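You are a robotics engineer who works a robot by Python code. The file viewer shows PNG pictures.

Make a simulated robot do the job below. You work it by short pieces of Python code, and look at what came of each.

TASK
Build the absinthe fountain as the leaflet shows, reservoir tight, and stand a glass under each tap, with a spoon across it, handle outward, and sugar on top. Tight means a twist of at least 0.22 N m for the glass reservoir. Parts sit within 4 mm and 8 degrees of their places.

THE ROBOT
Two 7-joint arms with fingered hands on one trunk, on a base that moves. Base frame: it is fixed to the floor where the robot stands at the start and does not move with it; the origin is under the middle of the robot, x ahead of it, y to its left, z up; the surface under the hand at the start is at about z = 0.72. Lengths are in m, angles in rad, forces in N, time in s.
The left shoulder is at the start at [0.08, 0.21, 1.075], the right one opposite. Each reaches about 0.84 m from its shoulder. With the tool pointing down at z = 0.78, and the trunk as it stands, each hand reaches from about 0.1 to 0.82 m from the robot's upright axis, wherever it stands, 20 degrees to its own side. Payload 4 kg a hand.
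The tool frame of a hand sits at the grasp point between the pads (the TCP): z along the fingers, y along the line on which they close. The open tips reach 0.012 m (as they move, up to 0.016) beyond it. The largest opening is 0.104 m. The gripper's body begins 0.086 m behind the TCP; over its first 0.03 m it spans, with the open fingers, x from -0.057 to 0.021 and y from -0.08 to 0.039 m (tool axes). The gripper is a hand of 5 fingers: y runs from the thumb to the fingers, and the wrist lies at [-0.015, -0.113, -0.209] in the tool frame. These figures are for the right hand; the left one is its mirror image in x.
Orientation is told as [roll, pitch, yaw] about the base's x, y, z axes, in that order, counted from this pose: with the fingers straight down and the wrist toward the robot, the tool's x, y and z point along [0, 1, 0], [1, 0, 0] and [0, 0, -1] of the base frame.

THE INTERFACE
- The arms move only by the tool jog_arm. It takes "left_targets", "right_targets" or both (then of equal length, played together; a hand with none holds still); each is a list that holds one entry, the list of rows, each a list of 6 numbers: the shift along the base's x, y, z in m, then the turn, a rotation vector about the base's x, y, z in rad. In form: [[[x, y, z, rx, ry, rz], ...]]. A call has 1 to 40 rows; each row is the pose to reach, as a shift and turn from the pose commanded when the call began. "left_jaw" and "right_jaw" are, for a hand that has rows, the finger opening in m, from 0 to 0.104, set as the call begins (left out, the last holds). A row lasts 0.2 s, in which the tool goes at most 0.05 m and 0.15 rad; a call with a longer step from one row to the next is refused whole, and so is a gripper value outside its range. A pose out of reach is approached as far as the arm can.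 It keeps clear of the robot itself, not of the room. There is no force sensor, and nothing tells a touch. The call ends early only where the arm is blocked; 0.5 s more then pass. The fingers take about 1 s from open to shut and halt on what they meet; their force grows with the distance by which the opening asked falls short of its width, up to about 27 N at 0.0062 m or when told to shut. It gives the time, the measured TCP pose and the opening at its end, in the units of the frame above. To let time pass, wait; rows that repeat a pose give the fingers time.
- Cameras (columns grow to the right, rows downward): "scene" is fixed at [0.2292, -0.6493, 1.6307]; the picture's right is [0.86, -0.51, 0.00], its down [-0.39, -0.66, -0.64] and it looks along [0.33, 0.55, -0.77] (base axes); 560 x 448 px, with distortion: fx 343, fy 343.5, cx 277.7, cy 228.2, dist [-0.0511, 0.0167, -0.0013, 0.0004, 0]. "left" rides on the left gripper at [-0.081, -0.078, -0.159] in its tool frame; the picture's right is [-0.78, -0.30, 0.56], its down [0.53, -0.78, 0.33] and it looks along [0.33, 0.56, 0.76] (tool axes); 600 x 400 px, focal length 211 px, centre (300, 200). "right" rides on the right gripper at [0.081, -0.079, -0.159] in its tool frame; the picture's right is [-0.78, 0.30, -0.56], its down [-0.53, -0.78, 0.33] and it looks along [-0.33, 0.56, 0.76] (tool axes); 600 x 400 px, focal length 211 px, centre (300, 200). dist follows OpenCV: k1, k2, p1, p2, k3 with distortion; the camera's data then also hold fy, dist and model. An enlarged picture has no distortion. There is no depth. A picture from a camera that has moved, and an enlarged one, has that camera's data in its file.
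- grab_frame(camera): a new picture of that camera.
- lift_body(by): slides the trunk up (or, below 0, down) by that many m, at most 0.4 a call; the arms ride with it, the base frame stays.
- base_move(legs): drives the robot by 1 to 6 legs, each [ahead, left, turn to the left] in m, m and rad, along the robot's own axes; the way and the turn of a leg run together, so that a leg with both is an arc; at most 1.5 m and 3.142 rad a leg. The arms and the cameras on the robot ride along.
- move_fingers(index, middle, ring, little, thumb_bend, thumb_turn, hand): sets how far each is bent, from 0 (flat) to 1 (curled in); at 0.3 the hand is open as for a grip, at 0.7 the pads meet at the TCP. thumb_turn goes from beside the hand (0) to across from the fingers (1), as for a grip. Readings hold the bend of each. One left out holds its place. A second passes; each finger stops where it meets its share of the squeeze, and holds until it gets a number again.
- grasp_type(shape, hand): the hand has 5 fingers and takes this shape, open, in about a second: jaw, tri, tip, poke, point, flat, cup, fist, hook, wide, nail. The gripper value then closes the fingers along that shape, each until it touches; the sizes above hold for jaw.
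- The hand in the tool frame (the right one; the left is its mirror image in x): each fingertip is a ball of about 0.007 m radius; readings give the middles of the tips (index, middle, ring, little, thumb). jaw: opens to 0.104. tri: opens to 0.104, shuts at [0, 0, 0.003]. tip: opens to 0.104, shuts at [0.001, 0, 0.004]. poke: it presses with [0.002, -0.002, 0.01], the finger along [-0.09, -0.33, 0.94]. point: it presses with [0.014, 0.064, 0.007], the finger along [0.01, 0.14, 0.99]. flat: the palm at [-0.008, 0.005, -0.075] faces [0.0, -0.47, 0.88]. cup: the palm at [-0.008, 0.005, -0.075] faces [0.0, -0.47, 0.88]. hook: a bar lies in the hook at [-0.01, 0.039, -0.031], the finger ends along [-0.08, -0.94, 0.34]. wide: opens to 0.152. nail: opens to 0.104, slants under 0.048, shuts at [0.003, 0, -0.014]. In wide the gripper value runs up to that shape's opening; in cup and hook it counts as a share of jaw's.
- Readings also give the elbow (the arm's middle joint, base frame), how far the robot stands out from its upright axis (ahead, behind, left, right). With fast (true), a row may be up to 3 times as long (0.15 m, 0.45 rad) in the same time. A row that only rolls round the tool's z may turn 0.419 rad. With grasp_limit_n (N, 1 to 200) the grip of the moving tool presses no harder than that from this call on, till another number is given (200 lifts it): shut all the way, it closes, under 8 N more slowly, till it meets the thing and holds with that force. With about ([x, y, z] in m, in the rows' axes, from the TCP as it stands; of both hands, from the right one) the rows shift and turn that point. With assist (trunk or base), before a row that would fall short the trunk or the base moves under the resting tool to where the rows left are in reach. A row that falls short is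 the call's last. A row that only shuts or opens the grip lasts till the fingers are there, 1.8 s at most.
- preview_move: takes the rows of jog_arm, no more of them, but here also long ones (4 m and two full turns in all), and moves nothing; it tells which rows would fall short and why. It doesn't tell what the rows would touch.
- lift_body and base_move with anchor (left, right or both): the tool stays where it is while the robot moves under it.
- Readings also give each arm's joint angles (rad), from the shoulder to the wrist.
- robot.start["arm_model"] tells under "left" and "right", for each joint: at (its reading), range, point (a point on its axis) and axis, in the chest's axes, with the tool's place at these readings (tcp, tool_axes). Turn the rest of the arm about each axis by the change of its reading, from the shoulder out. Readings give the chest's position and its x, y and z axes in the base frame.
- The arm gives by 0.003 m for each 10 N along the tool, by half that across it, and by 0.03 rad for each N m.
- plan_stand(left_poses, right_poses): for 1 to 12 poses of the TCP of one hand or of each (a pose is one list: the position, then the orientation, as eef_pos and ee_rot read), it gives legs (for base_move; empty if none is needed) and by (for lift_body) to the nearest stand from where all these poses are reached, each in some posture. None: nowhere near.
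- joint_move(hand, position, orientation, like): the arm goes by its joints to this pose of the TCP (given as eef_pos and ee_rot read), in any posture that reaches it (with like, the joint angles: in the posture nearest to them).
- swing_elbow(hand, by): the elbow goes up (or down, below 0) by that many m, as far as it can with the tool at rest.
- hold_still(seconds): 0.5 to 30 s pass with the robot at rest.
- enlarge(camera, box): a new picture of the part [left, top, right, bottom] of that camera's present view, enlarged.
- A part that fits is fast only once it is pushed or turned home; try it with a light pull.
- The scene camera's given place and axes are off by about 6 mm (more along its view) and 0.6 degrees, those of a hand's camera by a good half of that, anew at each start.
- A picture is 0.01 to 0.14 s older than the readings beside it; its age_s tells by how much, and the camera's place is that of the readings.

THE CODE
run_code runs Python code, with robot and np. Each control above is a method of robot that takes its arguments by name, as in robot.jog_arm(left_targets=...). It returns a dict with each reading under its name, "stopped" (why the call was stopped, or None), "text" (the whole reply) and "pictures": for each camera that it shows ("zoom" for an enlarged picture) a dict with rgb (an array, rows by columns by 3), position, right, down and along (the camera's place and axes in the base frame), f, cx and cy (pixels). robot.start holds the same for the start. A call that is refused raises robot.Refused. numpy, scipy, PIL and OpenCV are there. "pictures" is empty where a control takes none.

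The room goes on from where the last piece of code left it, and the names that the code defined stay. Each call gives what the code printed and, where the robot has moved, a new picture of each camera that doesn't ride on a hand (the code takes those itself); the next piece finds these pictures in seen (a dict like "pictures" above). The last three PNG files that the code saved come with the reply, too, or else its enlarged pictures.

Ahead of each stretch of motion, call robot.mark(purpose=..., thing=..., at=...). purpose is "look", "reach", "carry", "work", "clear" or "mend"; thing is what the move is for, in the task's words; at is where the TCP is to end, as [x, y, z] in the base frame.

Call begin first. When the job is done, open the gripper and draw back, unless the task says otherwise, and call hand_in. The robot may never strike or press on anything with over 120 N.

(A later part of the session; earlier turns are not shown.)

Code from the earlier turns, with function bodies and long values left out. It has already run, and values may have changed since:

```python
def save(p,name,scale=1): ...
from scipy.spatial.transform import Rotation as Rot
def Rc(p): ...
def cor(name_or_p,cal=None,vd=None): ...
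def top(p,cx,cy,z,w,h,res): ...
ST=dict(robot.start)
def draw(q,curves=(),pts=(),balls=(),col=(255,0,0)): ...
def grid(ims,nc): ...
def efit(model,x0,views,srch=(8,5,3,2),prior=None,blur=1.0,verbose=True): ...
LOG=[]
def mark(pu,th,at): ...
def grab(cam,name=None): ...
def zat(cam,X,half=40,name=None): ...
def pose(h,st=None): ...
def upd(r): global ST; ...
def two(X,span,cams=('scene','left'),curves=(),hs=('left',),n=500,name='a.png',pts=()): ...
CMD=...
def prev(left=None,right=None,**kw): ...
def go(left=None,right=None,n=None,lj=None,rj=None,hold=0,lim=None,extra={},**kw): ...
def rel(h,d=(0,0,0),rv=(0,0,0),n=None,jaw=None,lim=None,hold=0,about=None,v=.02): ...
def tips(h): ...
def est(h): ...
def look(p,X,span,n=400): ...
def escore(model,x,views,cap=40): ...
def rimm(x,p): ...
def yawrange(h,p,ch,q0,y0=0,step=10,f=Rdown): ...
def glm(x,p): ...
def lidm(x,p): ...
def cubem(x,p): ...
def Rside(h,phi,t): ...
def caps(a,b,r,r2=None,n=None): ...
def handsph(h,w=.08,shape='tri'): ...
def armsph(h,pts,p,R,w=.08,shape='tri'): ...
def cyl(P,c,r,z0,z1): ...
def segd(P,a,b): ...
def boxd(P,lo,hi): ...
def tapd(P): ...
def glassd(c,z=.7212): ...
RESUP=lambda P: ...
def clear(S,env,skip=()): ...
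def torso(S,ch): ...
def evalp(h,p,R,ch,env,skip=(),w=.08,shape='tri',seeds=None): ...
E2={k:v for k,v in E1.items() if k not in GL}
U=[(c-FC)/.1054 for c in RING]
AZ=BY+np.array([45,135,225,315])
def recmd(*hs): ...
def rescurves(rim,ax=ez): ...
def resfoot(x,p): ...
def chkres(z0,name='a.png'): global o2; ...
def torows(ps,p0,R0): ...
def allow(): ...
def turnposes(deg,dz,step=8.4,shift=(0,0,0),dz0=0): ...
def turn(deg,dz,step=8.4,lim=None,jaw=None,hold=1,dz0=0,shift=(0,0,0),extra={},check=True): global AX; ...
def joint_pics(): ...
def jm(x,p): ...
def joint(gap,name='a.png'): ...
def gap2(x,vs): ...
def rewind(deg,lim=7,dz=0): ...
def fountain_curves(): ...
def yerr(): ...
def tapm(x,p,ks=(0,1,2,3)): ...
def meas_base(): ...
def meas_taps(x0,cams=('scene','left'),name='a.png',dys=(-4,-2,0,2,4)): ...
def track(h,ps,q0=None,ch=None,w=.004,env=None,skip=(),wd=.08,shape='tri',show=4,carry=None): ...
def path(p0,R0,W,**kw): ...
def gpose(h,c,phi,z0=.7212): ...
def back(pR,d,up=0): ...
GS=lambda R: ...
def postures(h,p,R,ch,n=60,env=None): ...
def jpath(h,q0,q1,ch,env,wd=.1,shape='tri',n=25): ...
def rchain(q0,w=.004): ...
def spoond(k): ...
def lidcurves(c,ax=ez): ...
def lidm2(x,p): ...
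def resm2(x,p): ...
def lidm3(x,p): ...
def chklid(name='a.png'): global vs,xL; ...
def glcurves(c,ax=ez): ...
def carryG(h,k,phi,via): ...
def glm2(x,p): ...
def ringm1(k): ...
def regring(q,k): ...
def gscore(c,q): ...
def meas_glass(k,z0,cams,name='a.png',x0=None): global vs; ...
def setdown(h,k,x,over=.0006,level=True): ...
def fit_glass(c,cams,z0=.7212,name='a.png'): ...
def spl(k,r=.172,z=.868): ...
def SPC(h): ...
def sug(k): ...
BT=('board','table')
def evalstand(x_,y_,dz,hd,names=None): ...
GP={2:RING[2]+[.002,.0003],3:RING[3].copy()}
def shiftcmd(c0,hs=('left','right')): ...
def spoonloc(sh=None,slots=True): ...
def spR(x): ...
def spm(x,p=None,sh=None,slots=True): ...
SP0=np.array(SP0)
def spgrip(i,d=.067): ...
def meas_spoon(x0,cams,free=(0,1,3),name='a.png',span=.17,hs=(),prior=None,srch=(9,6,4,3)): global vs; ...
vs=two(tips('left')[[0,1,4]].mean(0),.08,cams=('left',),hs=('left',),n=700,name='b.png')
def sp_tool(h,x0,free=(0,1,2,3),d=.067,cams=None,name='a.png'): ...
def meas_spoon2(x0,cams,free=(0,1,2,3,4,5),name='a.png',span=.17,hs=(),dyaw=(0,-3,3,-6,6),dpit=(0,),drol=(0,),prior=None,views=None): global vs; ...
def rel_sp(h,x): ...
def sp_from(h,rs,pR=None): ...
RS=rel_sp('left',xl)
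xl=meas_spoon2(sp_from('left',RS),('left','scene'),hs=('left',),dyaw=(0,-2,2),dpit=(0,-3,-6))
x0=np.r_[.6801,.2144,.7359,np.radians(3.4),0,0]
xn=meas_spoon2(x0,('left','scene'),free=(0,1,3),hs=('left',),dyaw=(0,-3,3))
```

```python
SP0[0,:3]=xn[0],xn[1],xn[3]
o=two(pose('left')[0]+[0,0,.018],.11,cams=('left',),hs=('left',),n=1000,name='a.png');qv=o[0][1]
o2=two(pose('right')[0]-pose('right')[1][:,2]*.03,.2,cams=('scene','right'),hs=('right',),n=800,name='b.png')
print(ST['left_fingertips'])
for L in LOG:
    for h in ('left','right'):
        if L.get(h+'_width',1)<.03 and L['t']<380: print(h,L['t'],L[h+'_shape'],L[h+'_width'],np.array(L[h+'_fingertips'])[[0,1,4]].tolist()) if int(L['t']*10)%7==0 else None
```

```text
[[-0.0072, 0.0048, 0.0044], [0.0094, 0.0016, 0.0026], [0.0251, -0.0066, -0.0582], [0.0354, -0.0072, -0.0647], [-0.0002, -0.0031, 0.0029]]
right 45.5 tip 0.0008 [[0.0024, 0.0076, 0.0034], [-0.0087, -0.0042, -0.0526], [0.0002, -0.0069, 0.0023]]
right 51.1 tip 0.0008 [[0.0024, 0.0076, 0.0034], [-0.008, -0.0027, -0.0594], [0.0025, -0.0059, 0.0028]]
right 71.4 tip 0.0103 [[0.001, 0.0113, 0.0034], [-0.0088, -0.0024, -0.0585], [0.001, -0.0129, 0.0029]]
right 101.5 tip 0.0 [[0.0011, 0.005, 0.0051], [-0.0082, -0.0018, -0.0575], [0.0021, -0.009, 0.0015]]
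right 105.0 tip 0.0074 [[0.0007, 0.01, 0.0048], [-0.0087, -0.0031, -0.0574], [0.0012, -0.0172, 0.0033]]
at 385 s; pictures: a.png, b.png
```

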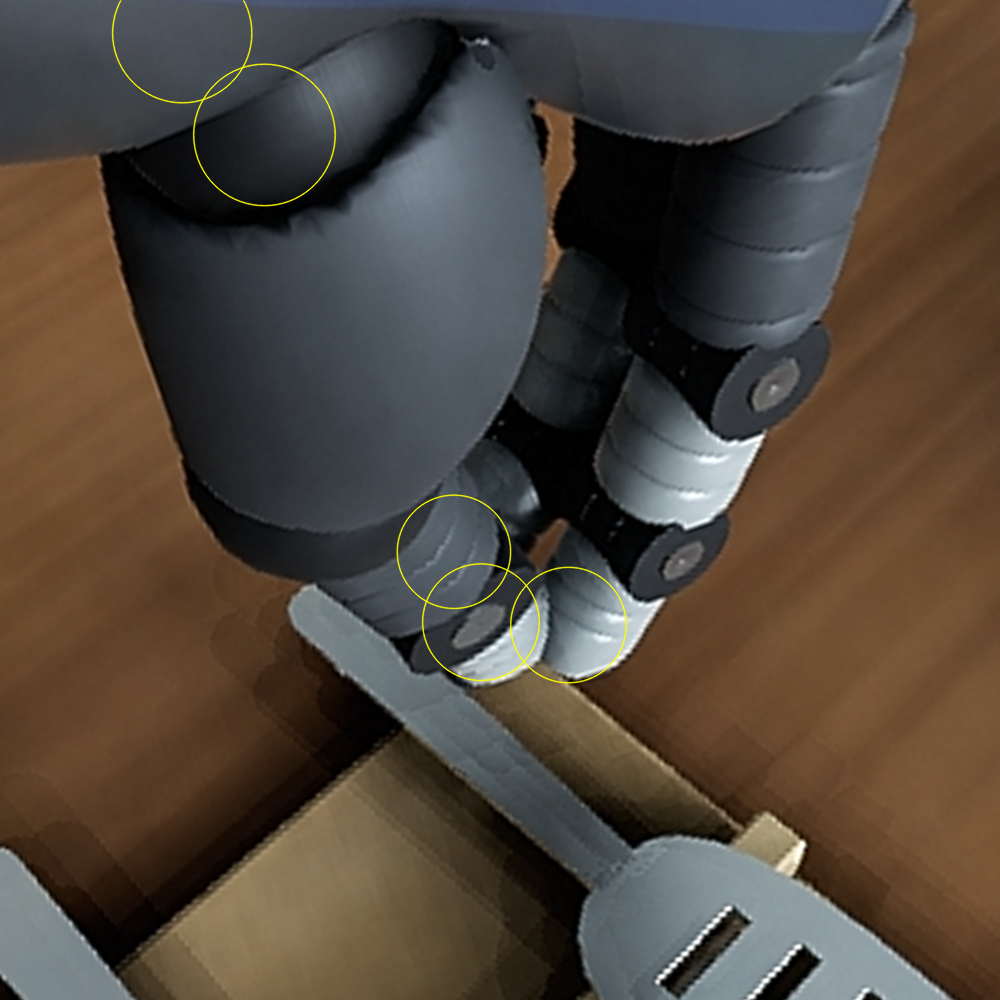

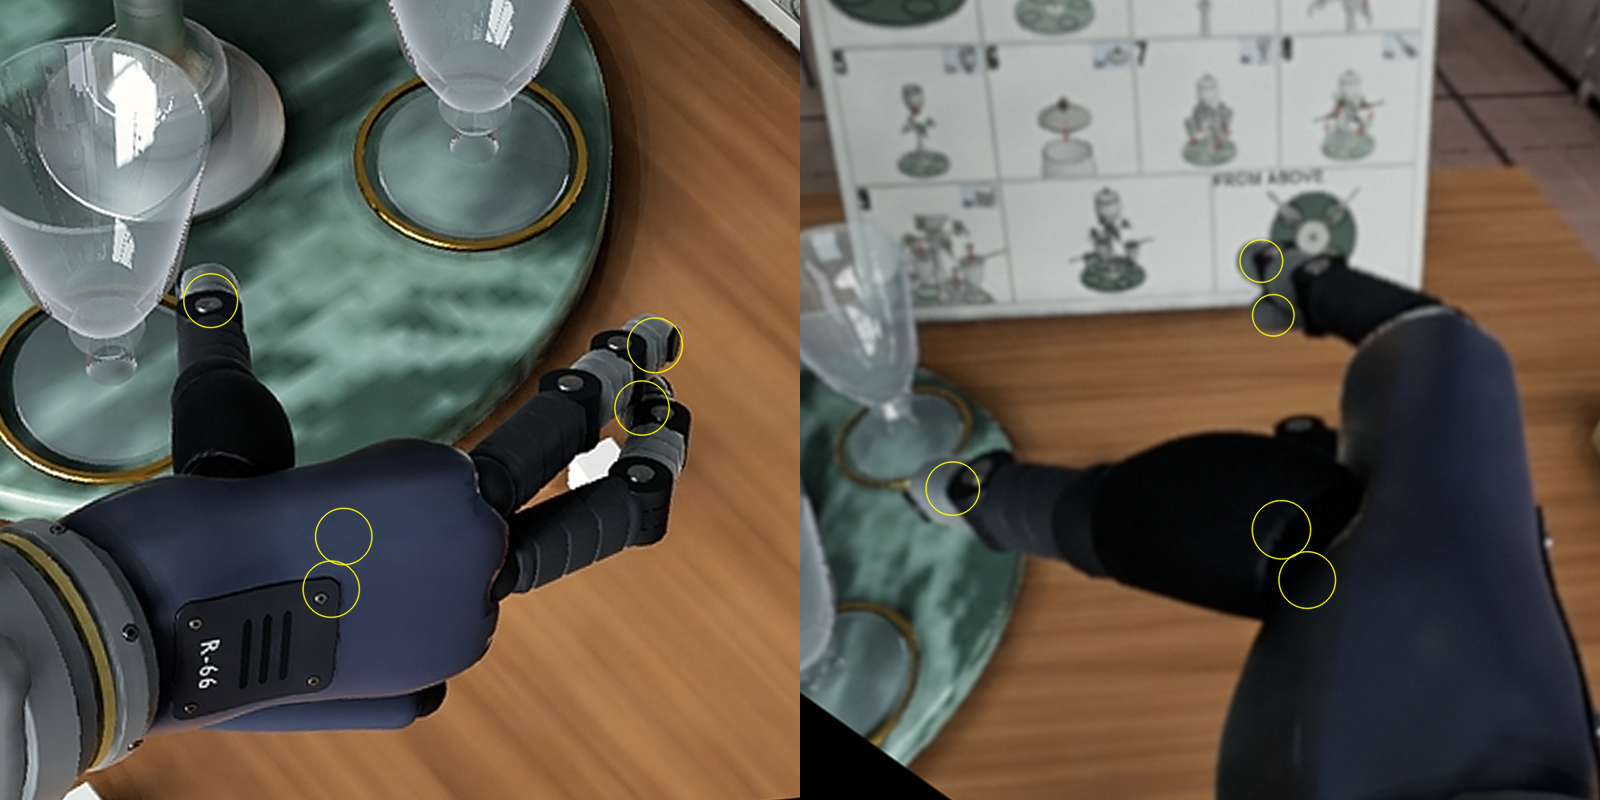

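```python
p_,R_=pose('left')
def ontoolx(q,u,v,xt):
    d=Rc(q)@np.array([(u-q['cx'])/q['f'],(v-q['cy'])/q['f'],1]);o=(np.array(q['position'])-p_)@R_;d=d@R_
    return (o+d*(xt-o[0])/d[0])
for nm,u,v,xs_ in (('index DIP',683,558,(-.014,-.0155,-.017)),('index PIP',775,383,(-.015,-.017,-.019)),('thumb IP',478,624,(-.007,-.0085,-.010))):
    print(nm,[ (ontoolx(qv,u,v,x)*1e3).round(1).tolist() for x in xs_])
```

```text
index DIP [[-14.0, 16.4, -4.7], [-15.5, 14.2, -8.4], [-17.0, 12.0, -12.0]]
index PIP [[-15.0, 27.1, -27.8], [-17.0, 23.8, -32.1], [-19.0, 20.4, -36.3]]
thumb IP [[-7.0, -10.2, -11.6], [-8.5, -11.6, -14.7], [-10.0, -13.0, -17.9]]
at 385 s; pictures: none, as the robot has not moved
```

```python
DG=.062
pk=spgrip(0,DG);pk[2]=.7372
mark('mend','spoon',pk)
err=np.array([.0013,.001,-.0022])
go(left=[(pk-err+[0,0,.02],None,.5),(pk-err,None,.3)],lj=.028)
xl=sp_tool('left',np.r_[SP0[0,:2],.7359,SP0[0,2],0,0],d=DG)
print(ST['left_fingertips'],tips('left')[[0,1,4]].round(4))
```

```text
left t 386.5 cmd [0.7403 0.2166 0.7394] [  0.    0.  -89.4] cam-cmd [ 0.1  0.6 -3.4] eef-cmd [ 0.9 -0.5 -2.3] rot [ 0.1  0.1 -0.1] w 0.0282 q [-0.28  0.76  0.01  0.74  0.62 -1.34 -1.39] elb [0.47 0.41 0.95]
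spoon [0.6794 0.2162 0.7352] yaw,pitch,roll [0.7 0.  0. ]
mid-plane grip point in tool [1.  0.3 2.1] tips z [4.1 4.4 2.6]
[[-0.0092, 0.0211, 0.0041], [0.0093, 0.0209, 0.0044], [0.0246, -0.0065, -0.0553], [0.0363, -0.0079, -0.0622], [-0.0005, -0.0222, 0.0026]] [[0.7318 0.1955 0.7324]
 [0.7503 0.1959 0.7321]
 [0.7401 0.2389 0.734 ]]
at 386 s; pictures: scene, a.png
```

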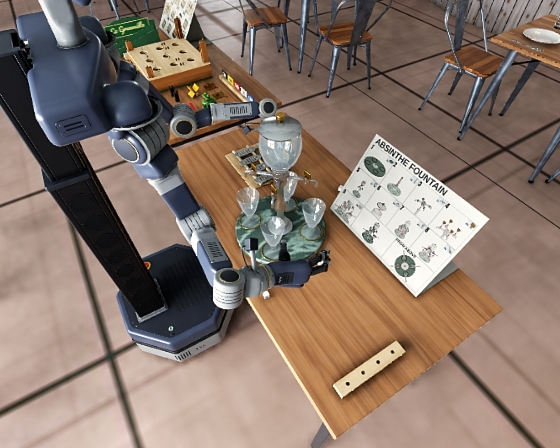

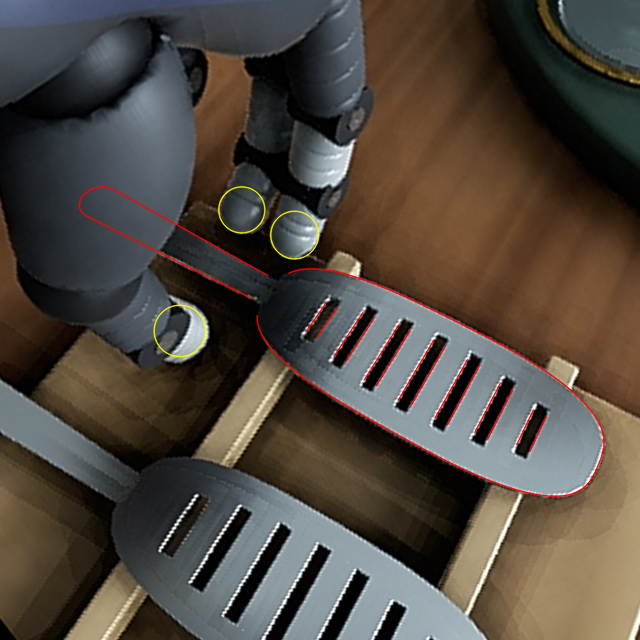

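```python
rel('left',d=(.0008,0,-.0002),rv=(-np.radians(3),0,0),n=1)
rel('left',n=1,jaw=0.0,hold=2,lim=16)
print(ST['left_bend'],ST['left_fingertips'],tips('left')[[0,1,4]].round(4))
xl=meas_spoon2(xl,('left','scene'),hs=('left',),drol=(0,-10,10))
def sp_rep(h,x,d=None):
    p_,R_=pose(h);g=(x[:3]+spR(x)[:,0]*(d or DG)-spR(x)[:,2]*.00125-p_)@R_;print('mid-plane grip point in tool',(g*1e3).round(1))
    T=p_+np.array(ST[h+'_fingertips'])[[0,1,4]]@R_.T;print('tips in spoon frame (z from mid-plane)',(((T-x[:3])@spR(x)+[0,0,.00125])*1e3).round(1).tolist())
sp_rep('left',xl)
vs2=two(tips('left')[[0,1,4]].mean(0),.07,cams=('left',),hs=('left',),n=640,name='b.png')
```

```text
left t 387.1 cmd [0.7411 0.2166 0.7392] [ -0.   -3.  -89.4] cam-cmd [ 2.   1.4 -0.8] eef-cmd [ 2.5  2.  -1.1] rot [ 0.1 -0.1  0. ] w 0.0286 q [-0.27  0.75  0.04  0.73  0.67 -1.34 -1.44] elb [0.46 0.41 0.95]
left t 389.0 cmd [0.7411 0.2166 0.7392] [ -0.   -3.  -89.4] cam-cmd [ 2.3  1.5 -1.2] eef-cmd [ 2.8  2.1 -1.6] rot [ 0.1 -0.1  0. ] w 0.0042 q [-0.27  0.75  0.04  0.73  0.67 -1.34 -1.44] elb [0.46 0.41 0.95]
[0.7, 0.7, 0.98, 0.99, 0.66, 1.0] [[-0.0081, 0.0075, 0.0035], [0.0087, 0.006, 0.0044], [0.0246, -0.0068, -0.06], [0.0355, -0.008, -0.0655], [-0.0013, -0.0118, 0.0029]] [[0.7356 0.2106 0.7347]
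 [0.7524 0.2123 0.7337]
 [0.7422 0.23   0.7343]]
  score 26.7 [0.6814 0.2118 0.7361] ypr [5.9 1.6 0.1]
  score 26.6 [0.6814 0.2119 0.7358] ypr [ 6.   1.9 -1.5]
  score 26.5 [0.6814 0.2118 0.7359] ypr [ 6.   1.7 -0.6]
mid-plane grip point in tool [-0.4 -0.3  4.9]
tips in spoon frame (z from mid-plane) [[53.5, -7.0, 1.5], [70.4, -7.1, 1.0], [62.1, 11.6, 1.4]]
at 389 s; pictures: scene, a.png, b.png
```

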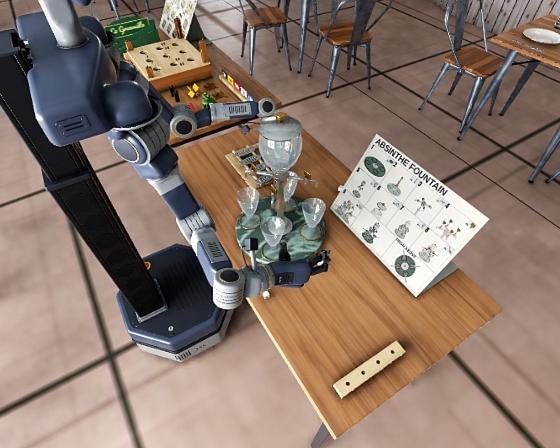

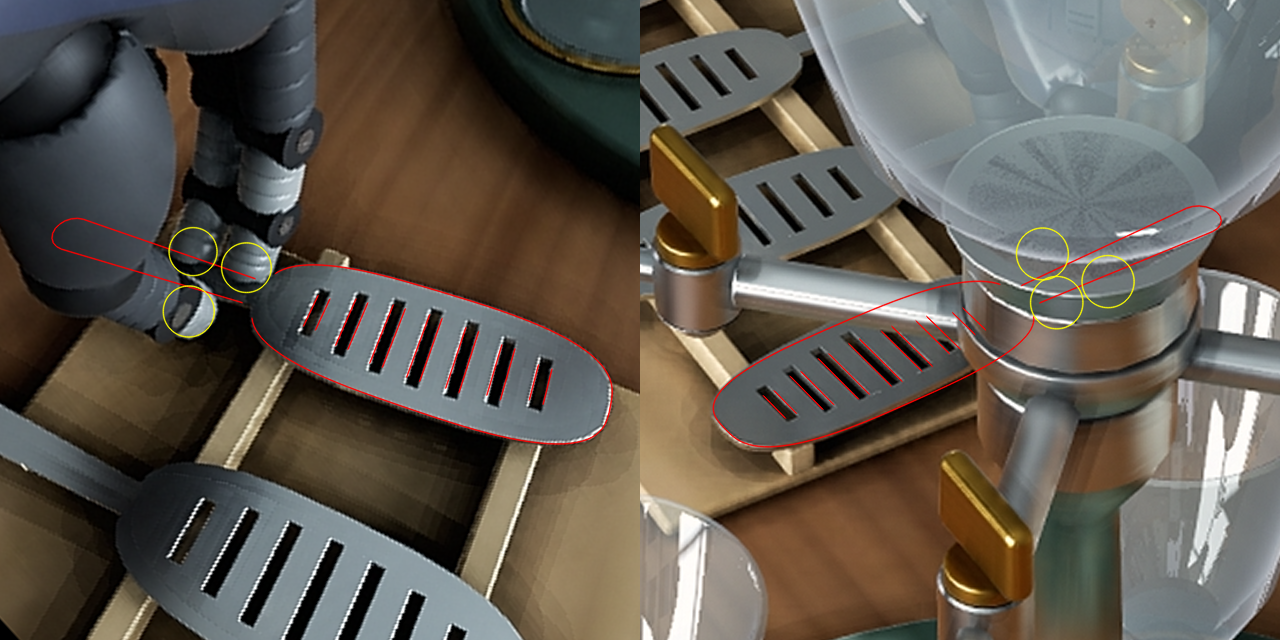

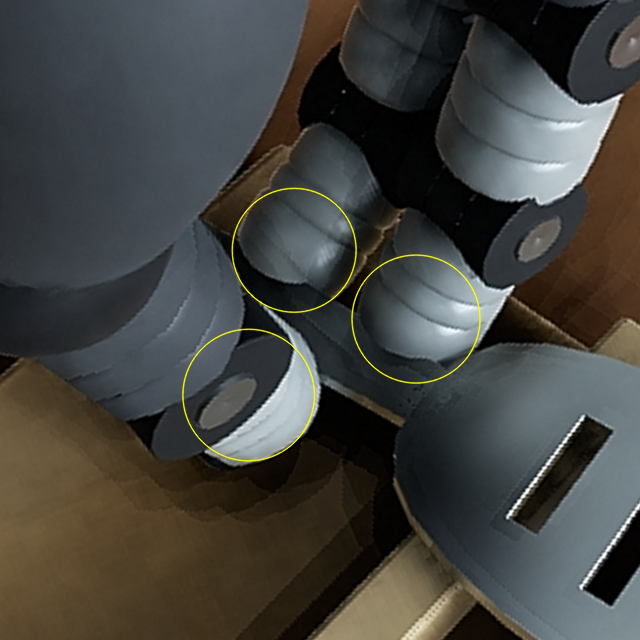

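```python
z=zat('left',np.array([.70,.245,.736]),150);zc=cor(z)
qa=look(zc,np.array([.705,.215,.736]),.15,800);qb=look(zc,np.array([.70,.278,.736]),.15,800)
xa=meas_spoon2(xl,None,views=[qa],dyaw=(0,),dpit=(0,-1.6),name='a.png')
xb=meas_spoon2(np.r_[SP0[1,:2],.7359,SP0[1,2],0,0],None,views=[qb],dyaw=(0,),name='b.png')
xb4=meas_spoon2(np.r_[SP0[1,:2],.7359,SP0[1,2],0,0],None,views=[qb],free=(0,1,2,3),dyaw=(0,),name='b.png')
xa4=meas_spoon2(np.r_[xl[:4],0,0],None,views=[qa],free=(0,1,2,3),dyaw=(0,),name='c.png')
sp_rep('left',xa);sp_rep('left',xa4)
print(pose('left')[0])
```

```text
score 30.6 [0.6813 0.2124 0.7367] ypr [ 7.4 -0.  -0.2]
  score 30.6 [0.6813 0.2124 0.7367] ypr [ 7.4 -0.  -0.2]
  score 39.1 [0.6788 0.2784 0.7361] ypr [ 1.2 -0.1 -0.9]
  score 39.0 [0.6788 0.2784 0.7362] ypr [1.2 0.  0. ]
  score 30.9 [0.6813 0.2123 0.7366] ypr [7.2 0.  0. ]
mid-plane grip point in tool [-0.5 -2.4  2.5]
tips in spoon frame (z from mid-plane) [[53.3, -8.9, -0.6], [70.1, -9.5, -1.5], [62.3, 9.4, -0.9]]
mid-plane grip point in tool [-0.5 -2.2  2.5]
tips in spoon frame (z from mid-plane) [[53.3, -8.8, -0.5], [70.2, -9.3, -1.4], [62.3, 9.6, -0.9]]
[0.7433 0.2181 0.738 ]
at 389 s; pictures: a.png, b.png, c.png
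```

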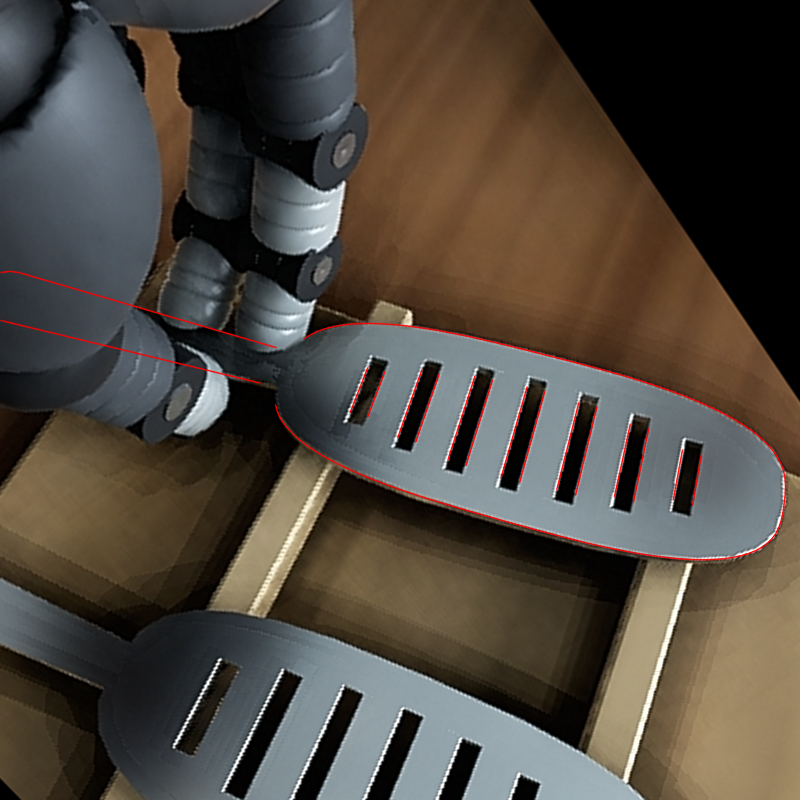

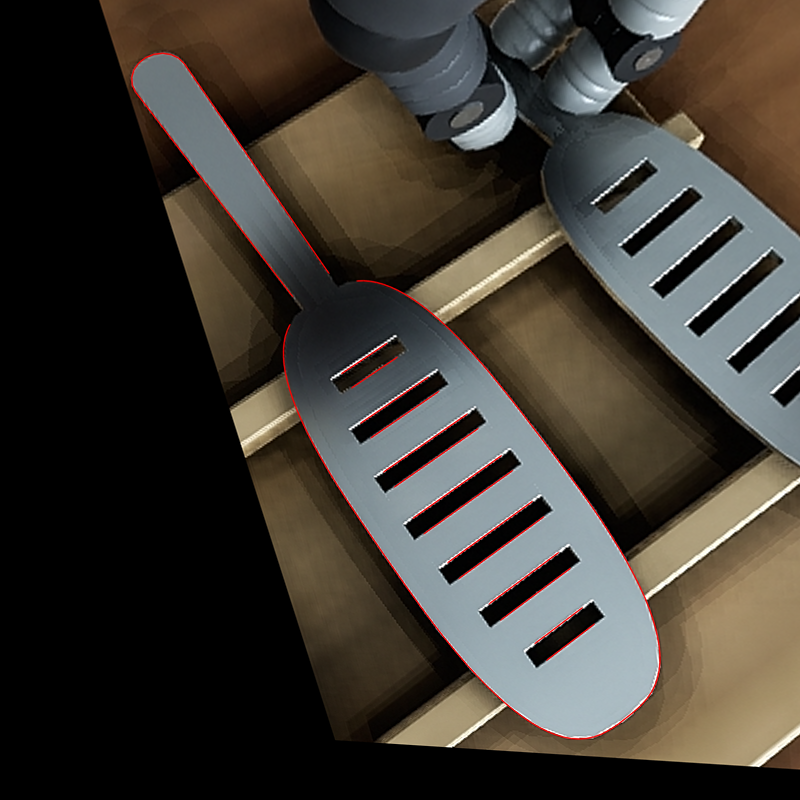

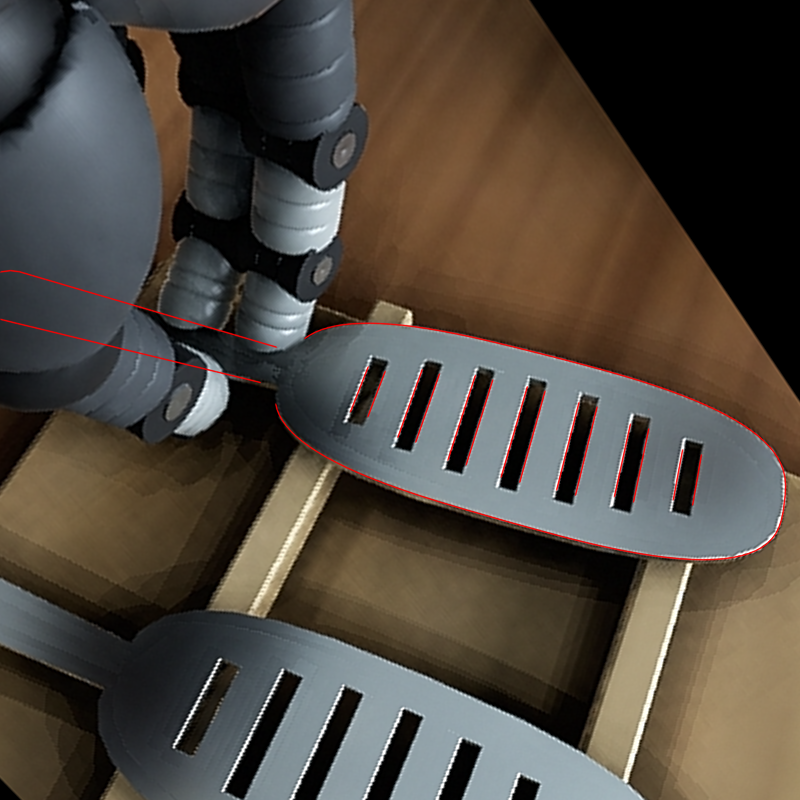

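```python
RS=rel_sp('left',xa)
rel('left',d=(0,0,.008),n=3)
print(ST['left_bend'],ST['left_fingertips'])
def sp_hand(h,x0,name='a.png',**kw):
    c=x0[:3]+spR(x0)[:,0]*.02;z=cor(zat(h,c,130));q=look(z,c,.16,800)
    x=meas_spoon2(x0,None,views=[q],name=name,hs=(h,),**kw);sp_rep(h,x);return x
xl=sp_hand('left',sp_from('left',RS),dyaw=(0,-3,3),dpit=(0,-3,-6))
```

```text
left t 390.0 cmd [0.7411 0.2166 0.7472] [ -0.   -3.  -89.4] cam-cmd [ 2.1  2.4 -2.9] eef-cmd [ 2.3  0.8 -3.1] rot [ 0.  -0.2  0. ] w 0.0039 q [-0.27  0.75  0.04  0.76  0.66 -1.36 -1.42] elb [0.46 0.41 0.95]
[0.7, 0.7, 1.0, 1.0, 0.66, 1.0] [[-0.0081, 0.0075, 0.0035], [0.009, 0.0056, 0.0031], [0.0248, -0.005, -0.065], [0.037, -0.0059, -0.0703], [-0.0013, -0.0118, 0.0029]]
  score 31.7 [0.6813 0.2123 0.7404] ypr [ 9.2 -2.9 -0.9]
  score 31.6 [0.6814 0.2123 0.7405] ypr [ 9.1 -2.9 -0.8]
  score 31.6 [0.6814 0.2123 0.7405] ypr [ 9.1 -2.8 -0.7]
mid-plane grip point in tool [-0.6 -3.2  1.8]
tips in spoon frame (z from mid-plane) [[52.9, -9.5, -0.9], [70.1, -10.2, -1.4], [62.5, 8.5, -1.5]]
at 390 s; pictures: scene, a.png
```

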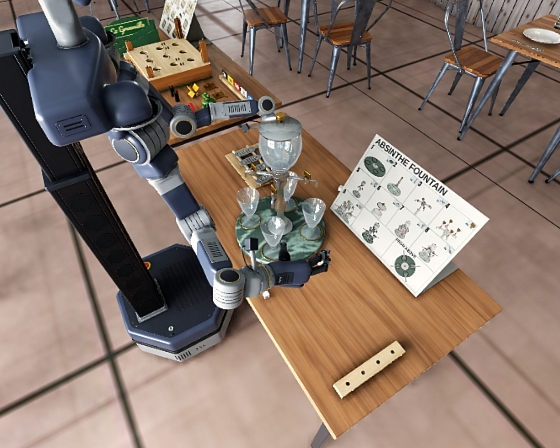

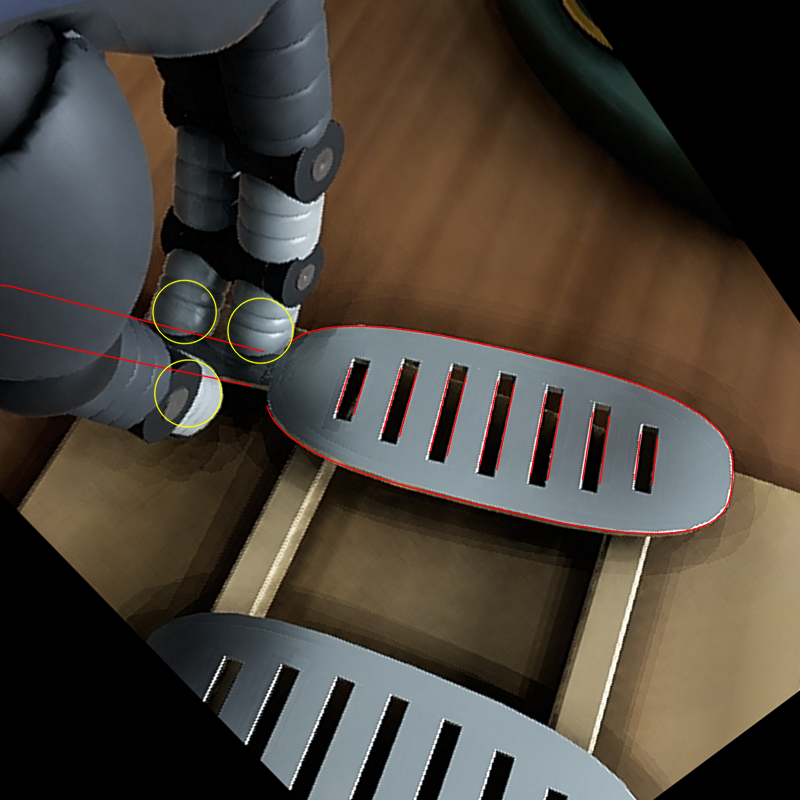

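```python
RS=rel_sp('left',xl)
upd(robot.hold_still(seconds=2))
print(ST['left_bend'],ST['left_fingertips'],ST['left_width'])
xl=sp_hand('left',sp_from('left',RS),dyaw=(0,-3,3),dpit=(0,-3))
RS2=rel_sp('left',xl);print((RS2[0]-RS[0])*1e3,np.degrees(Rot.from_matrix(RS[1].T@RS2[1]).as_rotvec()))
```

```text
[0.7, 0.7, 1.0, 1.0, 0.66, 1.0] [[-0.0081, 0.0075, 0.0035], [0.006, 0.0046, 0.0045], [0.0252, -0.0049, -0.065], [0.0368, -0.0059, -0.0704], [-0.0004, -0.0131, 0.003]] 0.0026
  score 31.4 [0.6806 0.2156 0.7411] ypr [ 6.2 -1.7 -2.4]
  score 31.4 [0.6806 0.2156 0.7411] ypr [ 6.2 -1.7 -2.4]
  score 31.4 [0.6806 0.2156 0.7411] ypr [ 6.3 -1.7 -2.4]
mid-plane grip point in tool [-0.8 -3.5  2.4]
tips in spoon frame (z from mid-plane) [[53.7, -10.3, -0.8], [67.9, -8.7, -2.2], [63.3, 9.5, -0.8]]
[-0.6622 -3.4045 -0.8759] [-1.6817  1.2838 -2.9117]
at 392 s; pictures: scene, a.png
```

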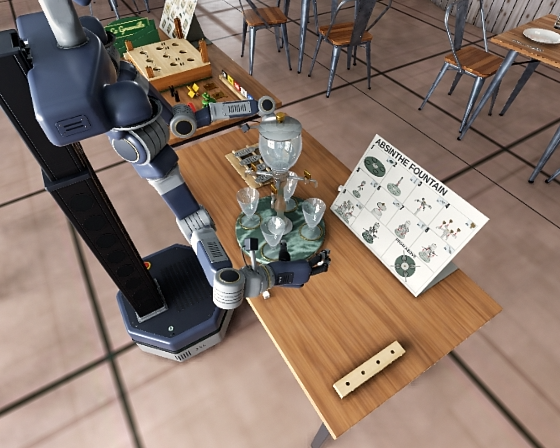

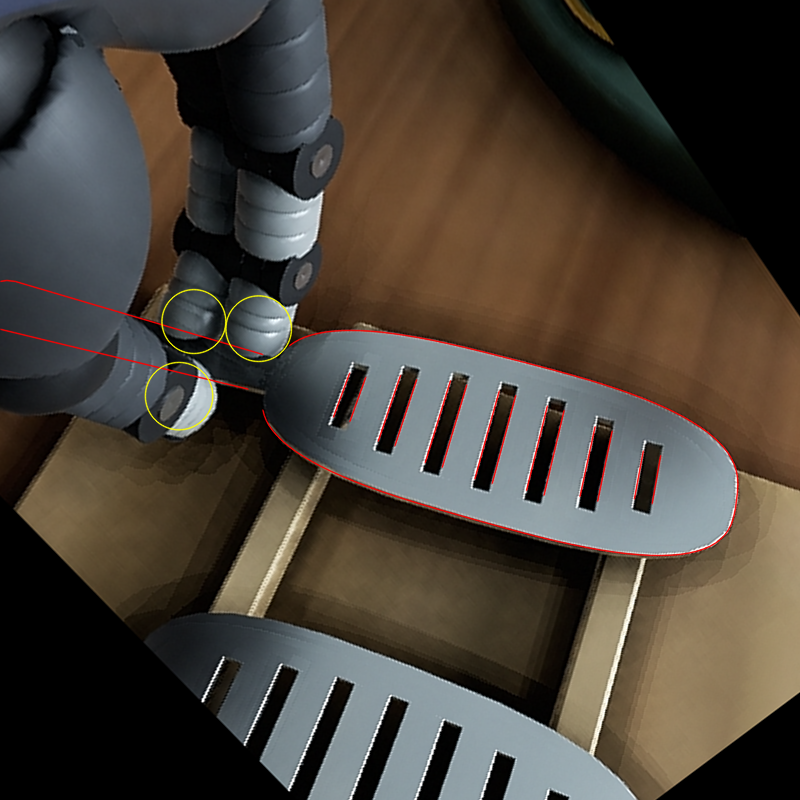

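```python
ZS=.8665
def hand_for(h,rs,c,yaw,pitch=0,roll=0,err=None):
    Rs=spR(np.r_[0,0,0,np.radians([yaw,pitch,roll])]);R=Rs@rs[1].T;p=np.array(c)-R@rs[0]
    if err is None: err=est(h)[0]-CMD[h][0]
    return p-err,R
def spc_of(rs):
    P=np.array([[x,0,-.001] for x in (-.03,-.015,0,.015,.03,.09,.107)])@rs[1].T+rs[0];return np.c_[P,[.017,.018,.018,.018,.016,.006,.006]]
RS=RS2;print(AZ)
AZD=[np.degrees(np.arctan2(u[1],u[0])) for u in U]
H1=hand_for('left',RS,[.69,.165,.889],28);H2=hand_for('left',RS,np.r_[GP[0],ZS+.014],AZD[0])
Wl=[(CMD['left'][0]+[0,0,.09],None,.6),(H1[0],H1[1],.7),(H2[0],H2[1],.6)]
ps=path(*CMD['left'],Wl)
track('left',ps,env=E2,wd=.01,carry=spc_of(RS),skip=BT)
for p,R in ps: print(sp_from('left',RS,(p,R))[:3].round(3),end=' ')
prev(left=Wl)
```

```text
[ 46.16 136.16 226.16 316.16]
  left err 0.000 arm (0.08, 'taps', 13) hand (0.001, 'G0', 12) torso 0.115 lim 0.45 q [-0.56  0.79 -0.09  1.2   0.23 -1.34 -0.19] elb [[0.47, 0.41, 0.96], [0.47, 0.4, 0.96], [0.45, 0.36, 0.95]]
[0.679 0.213 0.752] [0.679 0.213 0.773] [0.679 0.213 0.797] [0.679 0.212 0.82 ] [0.679 0.207 0.839] [0.681 0.197 0.853] [0.683 0.185 0.866] [0.685 0.174 0.879] [0.686 0.158 0.888] [0.684 0.136 0.89 ] [0.681 0.11  0.888] [0.678 0.084 0.886] [0.676 0.061 0.884] [0.675 0.053 0.884] 14 rows: every row is in reach
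at 392 s; pictures: scene
```

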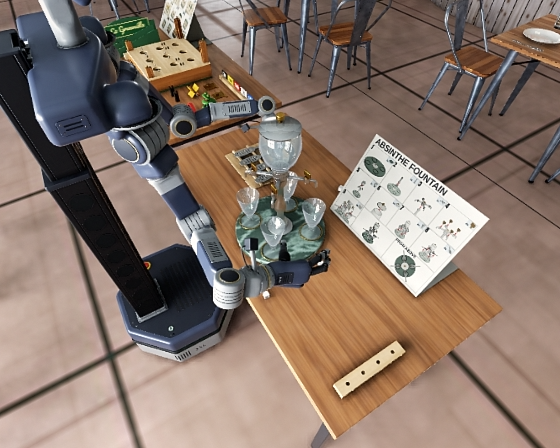

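```python
mark('carry','spoon',H2[0]-[0,0,.014])
go(left=Wl[:2])
print(ST['left_bend'],ST['left_fingertips'],ST['left_width'])
xl=sp_hand('left',sp_from('left',RS),dyaw=(0,-3,3),dpit=(0,-3))
RS2=rel_sp('left',xl);print((RS2[0]-RS[0])*1e3,np.degrees(Rot.from_matrix(RS[1].T@RS2[1]).as_rotvec()))
```

```text
left t 394.5 cmd [0.7447 0.1897 0.8932] [ -1.7  -0.7 -67.5] cam-cmd [ 1.3  2.3 -3.6] eef-cmd [ 1.3  0.7 -2.4] rot [ 0.1  0.  -0.2] w 0.0 q [-0.36  0.81  0.02  1.18  0.48 -1.54 -0.74] elb [0.47 0.4  0.96]
[0.7, 0.73, 1.0, 1.0, 0.72, 1.0] [[-0.009, 0.0049, 0.0044], [0.01, -0.0032, 0.0001], [0.0256, -0.0068, -0.064], [0.0358, -0.0068, -0.0688], [-0.0012, -0.0009, 0.001]] 0.0
  score 9.0 [0.6897 0.1655 0.8943] ypr [31.3  0.5  8.1]
  score 8.2 [0.6894 0.1649 0.8889] ypr [33.3 -6.5  5.8]
  score 7.6 [0.6896 0.1653 0.8883] ypr [30.1 -1.4  3.7]
mid-plane grip point in tool [-1.  -6.6 -3. ]
tips in spoon frame (z from mid-plane) [[52.2, -11.1, -5.6], [72.3, -5.6, -2.6], [60.8, -6.2, -3.1]]
[ 0.2864  0.8073 -5.932 ] [7.9424 0.7995 3.4687]
at 395 s; pictures: scene, a.png
```

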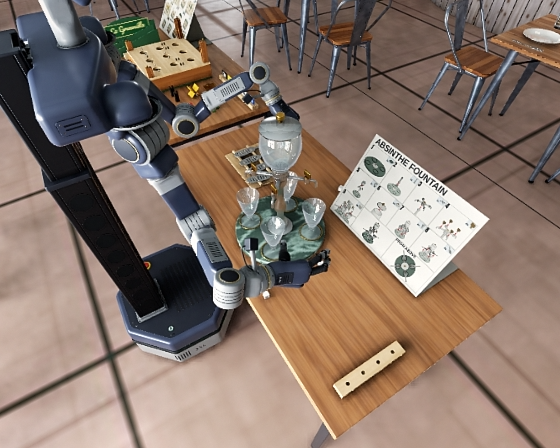

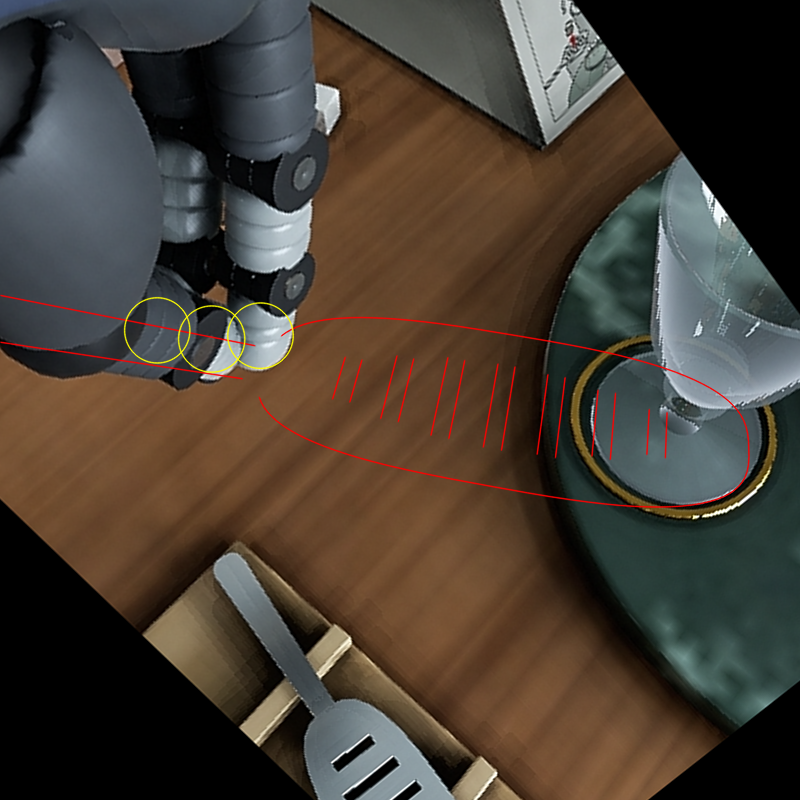

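```python
o=two(np.array([.68,.27,.735]),.3,cams=('scene','left'),hs=(),n=800,name='a.png')
zs=cor(zat('scene',np.array([.68,.28,.735]),50));zl=cor(grab('left'))
save(grid([top(zs,.69,.29,.7359,750,600,.0004),top(o[1][0],.69,.29,.7359,750,600,.0004)],2),'b.png')
```

```text
at 395 s; pictures: a.png, b.png
```

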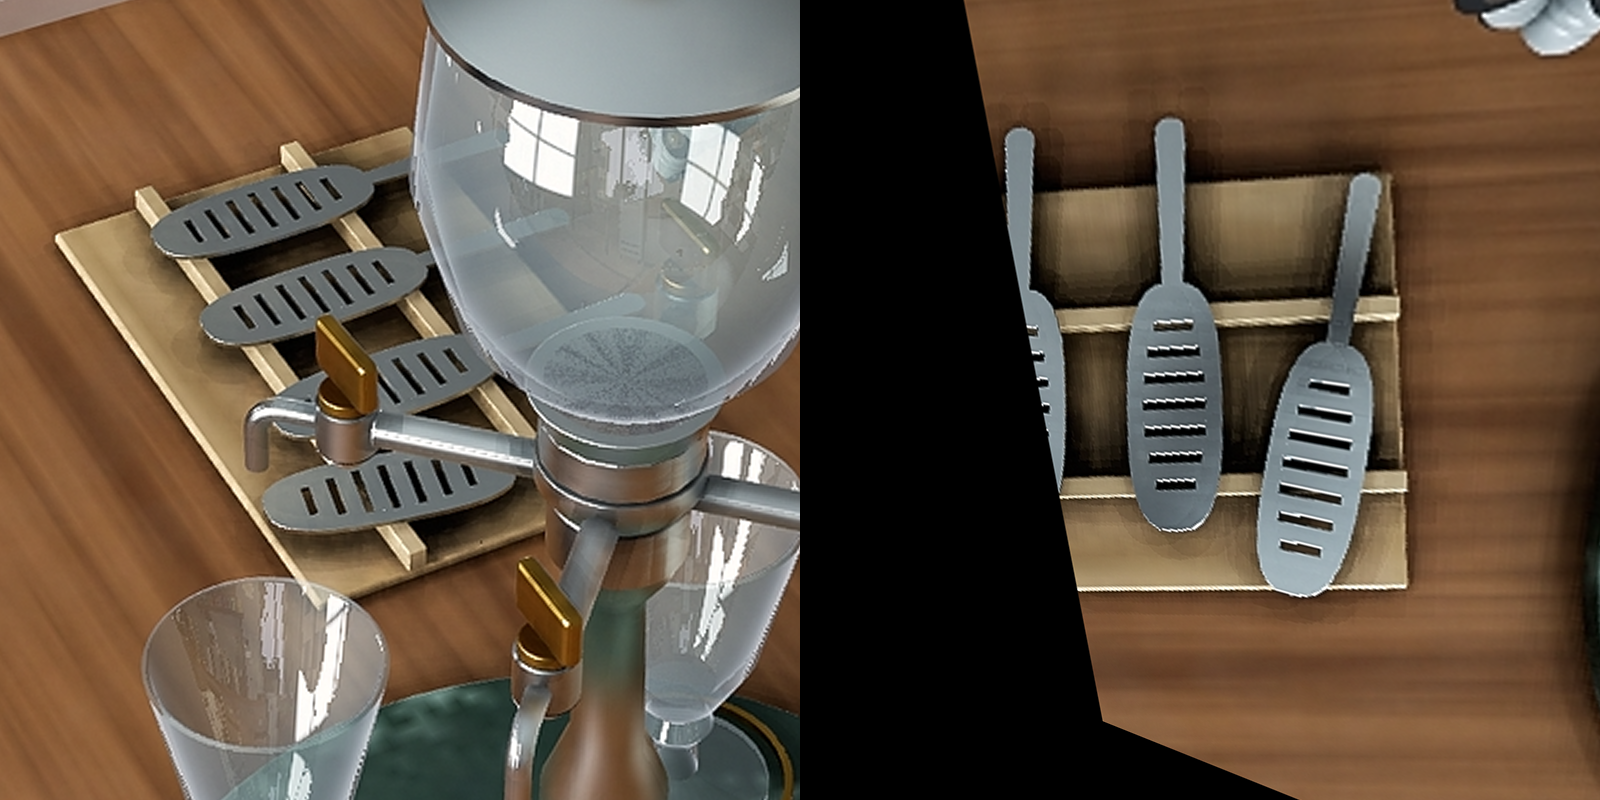

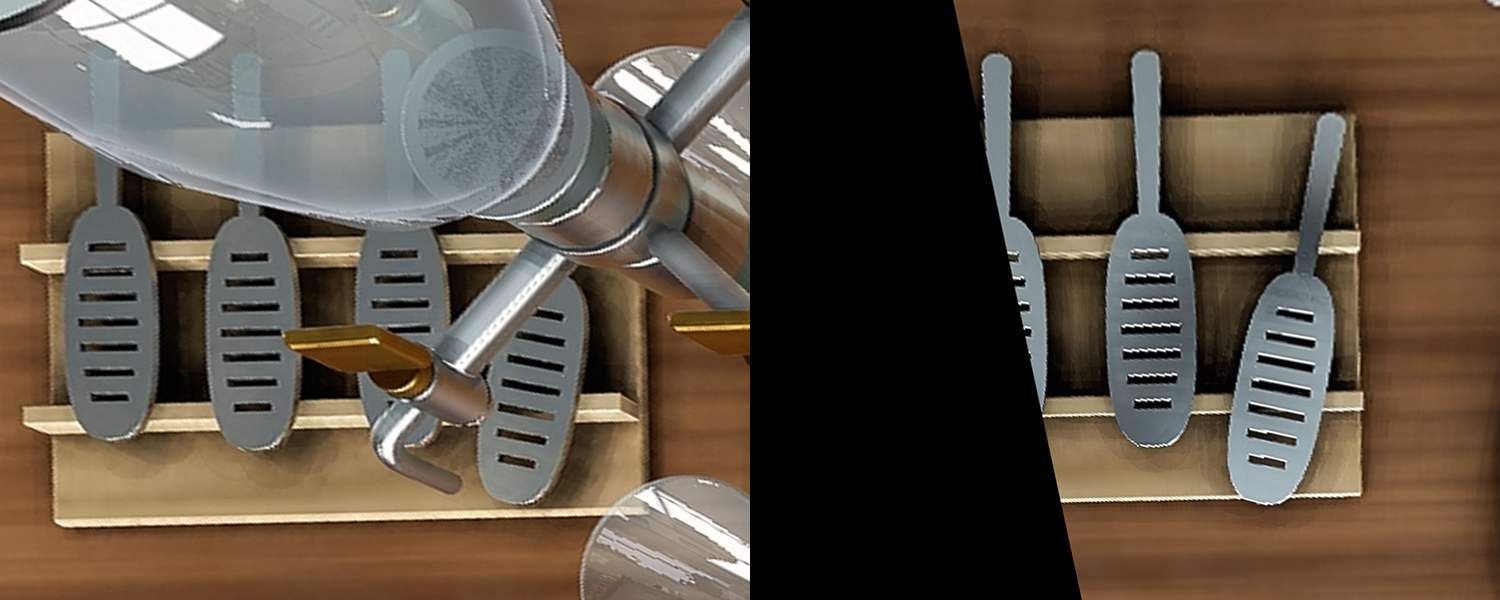

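```python
xn=meas_spoon2(np.r_[.6555,.2245,.7359,np.radians(-10),0,0],('left','scene'),free=(0,1,3),dyaw=(0,-2,2),name='b.png')
SP0[0,:3]=xn[0],xn[1],xn[3]
vs3=two(tips('left')[4]+[0,0,.05],.2,cams=('scene',),hs=('left',),n=800,name='a.png')
```

```text
score 32.8 [0.6547 0.2276 0.7359] ypr [-10.8   0.    0. ]
  score 32.8 [0.6547 0.2276 0.7359] ypr [-10.8   0.    0. ]
  score 22.1 [0.6542 0.2251 0.7359] ypr [-9.1  0.   0. ]
at 395 s; pictures: b.png, a.png
```

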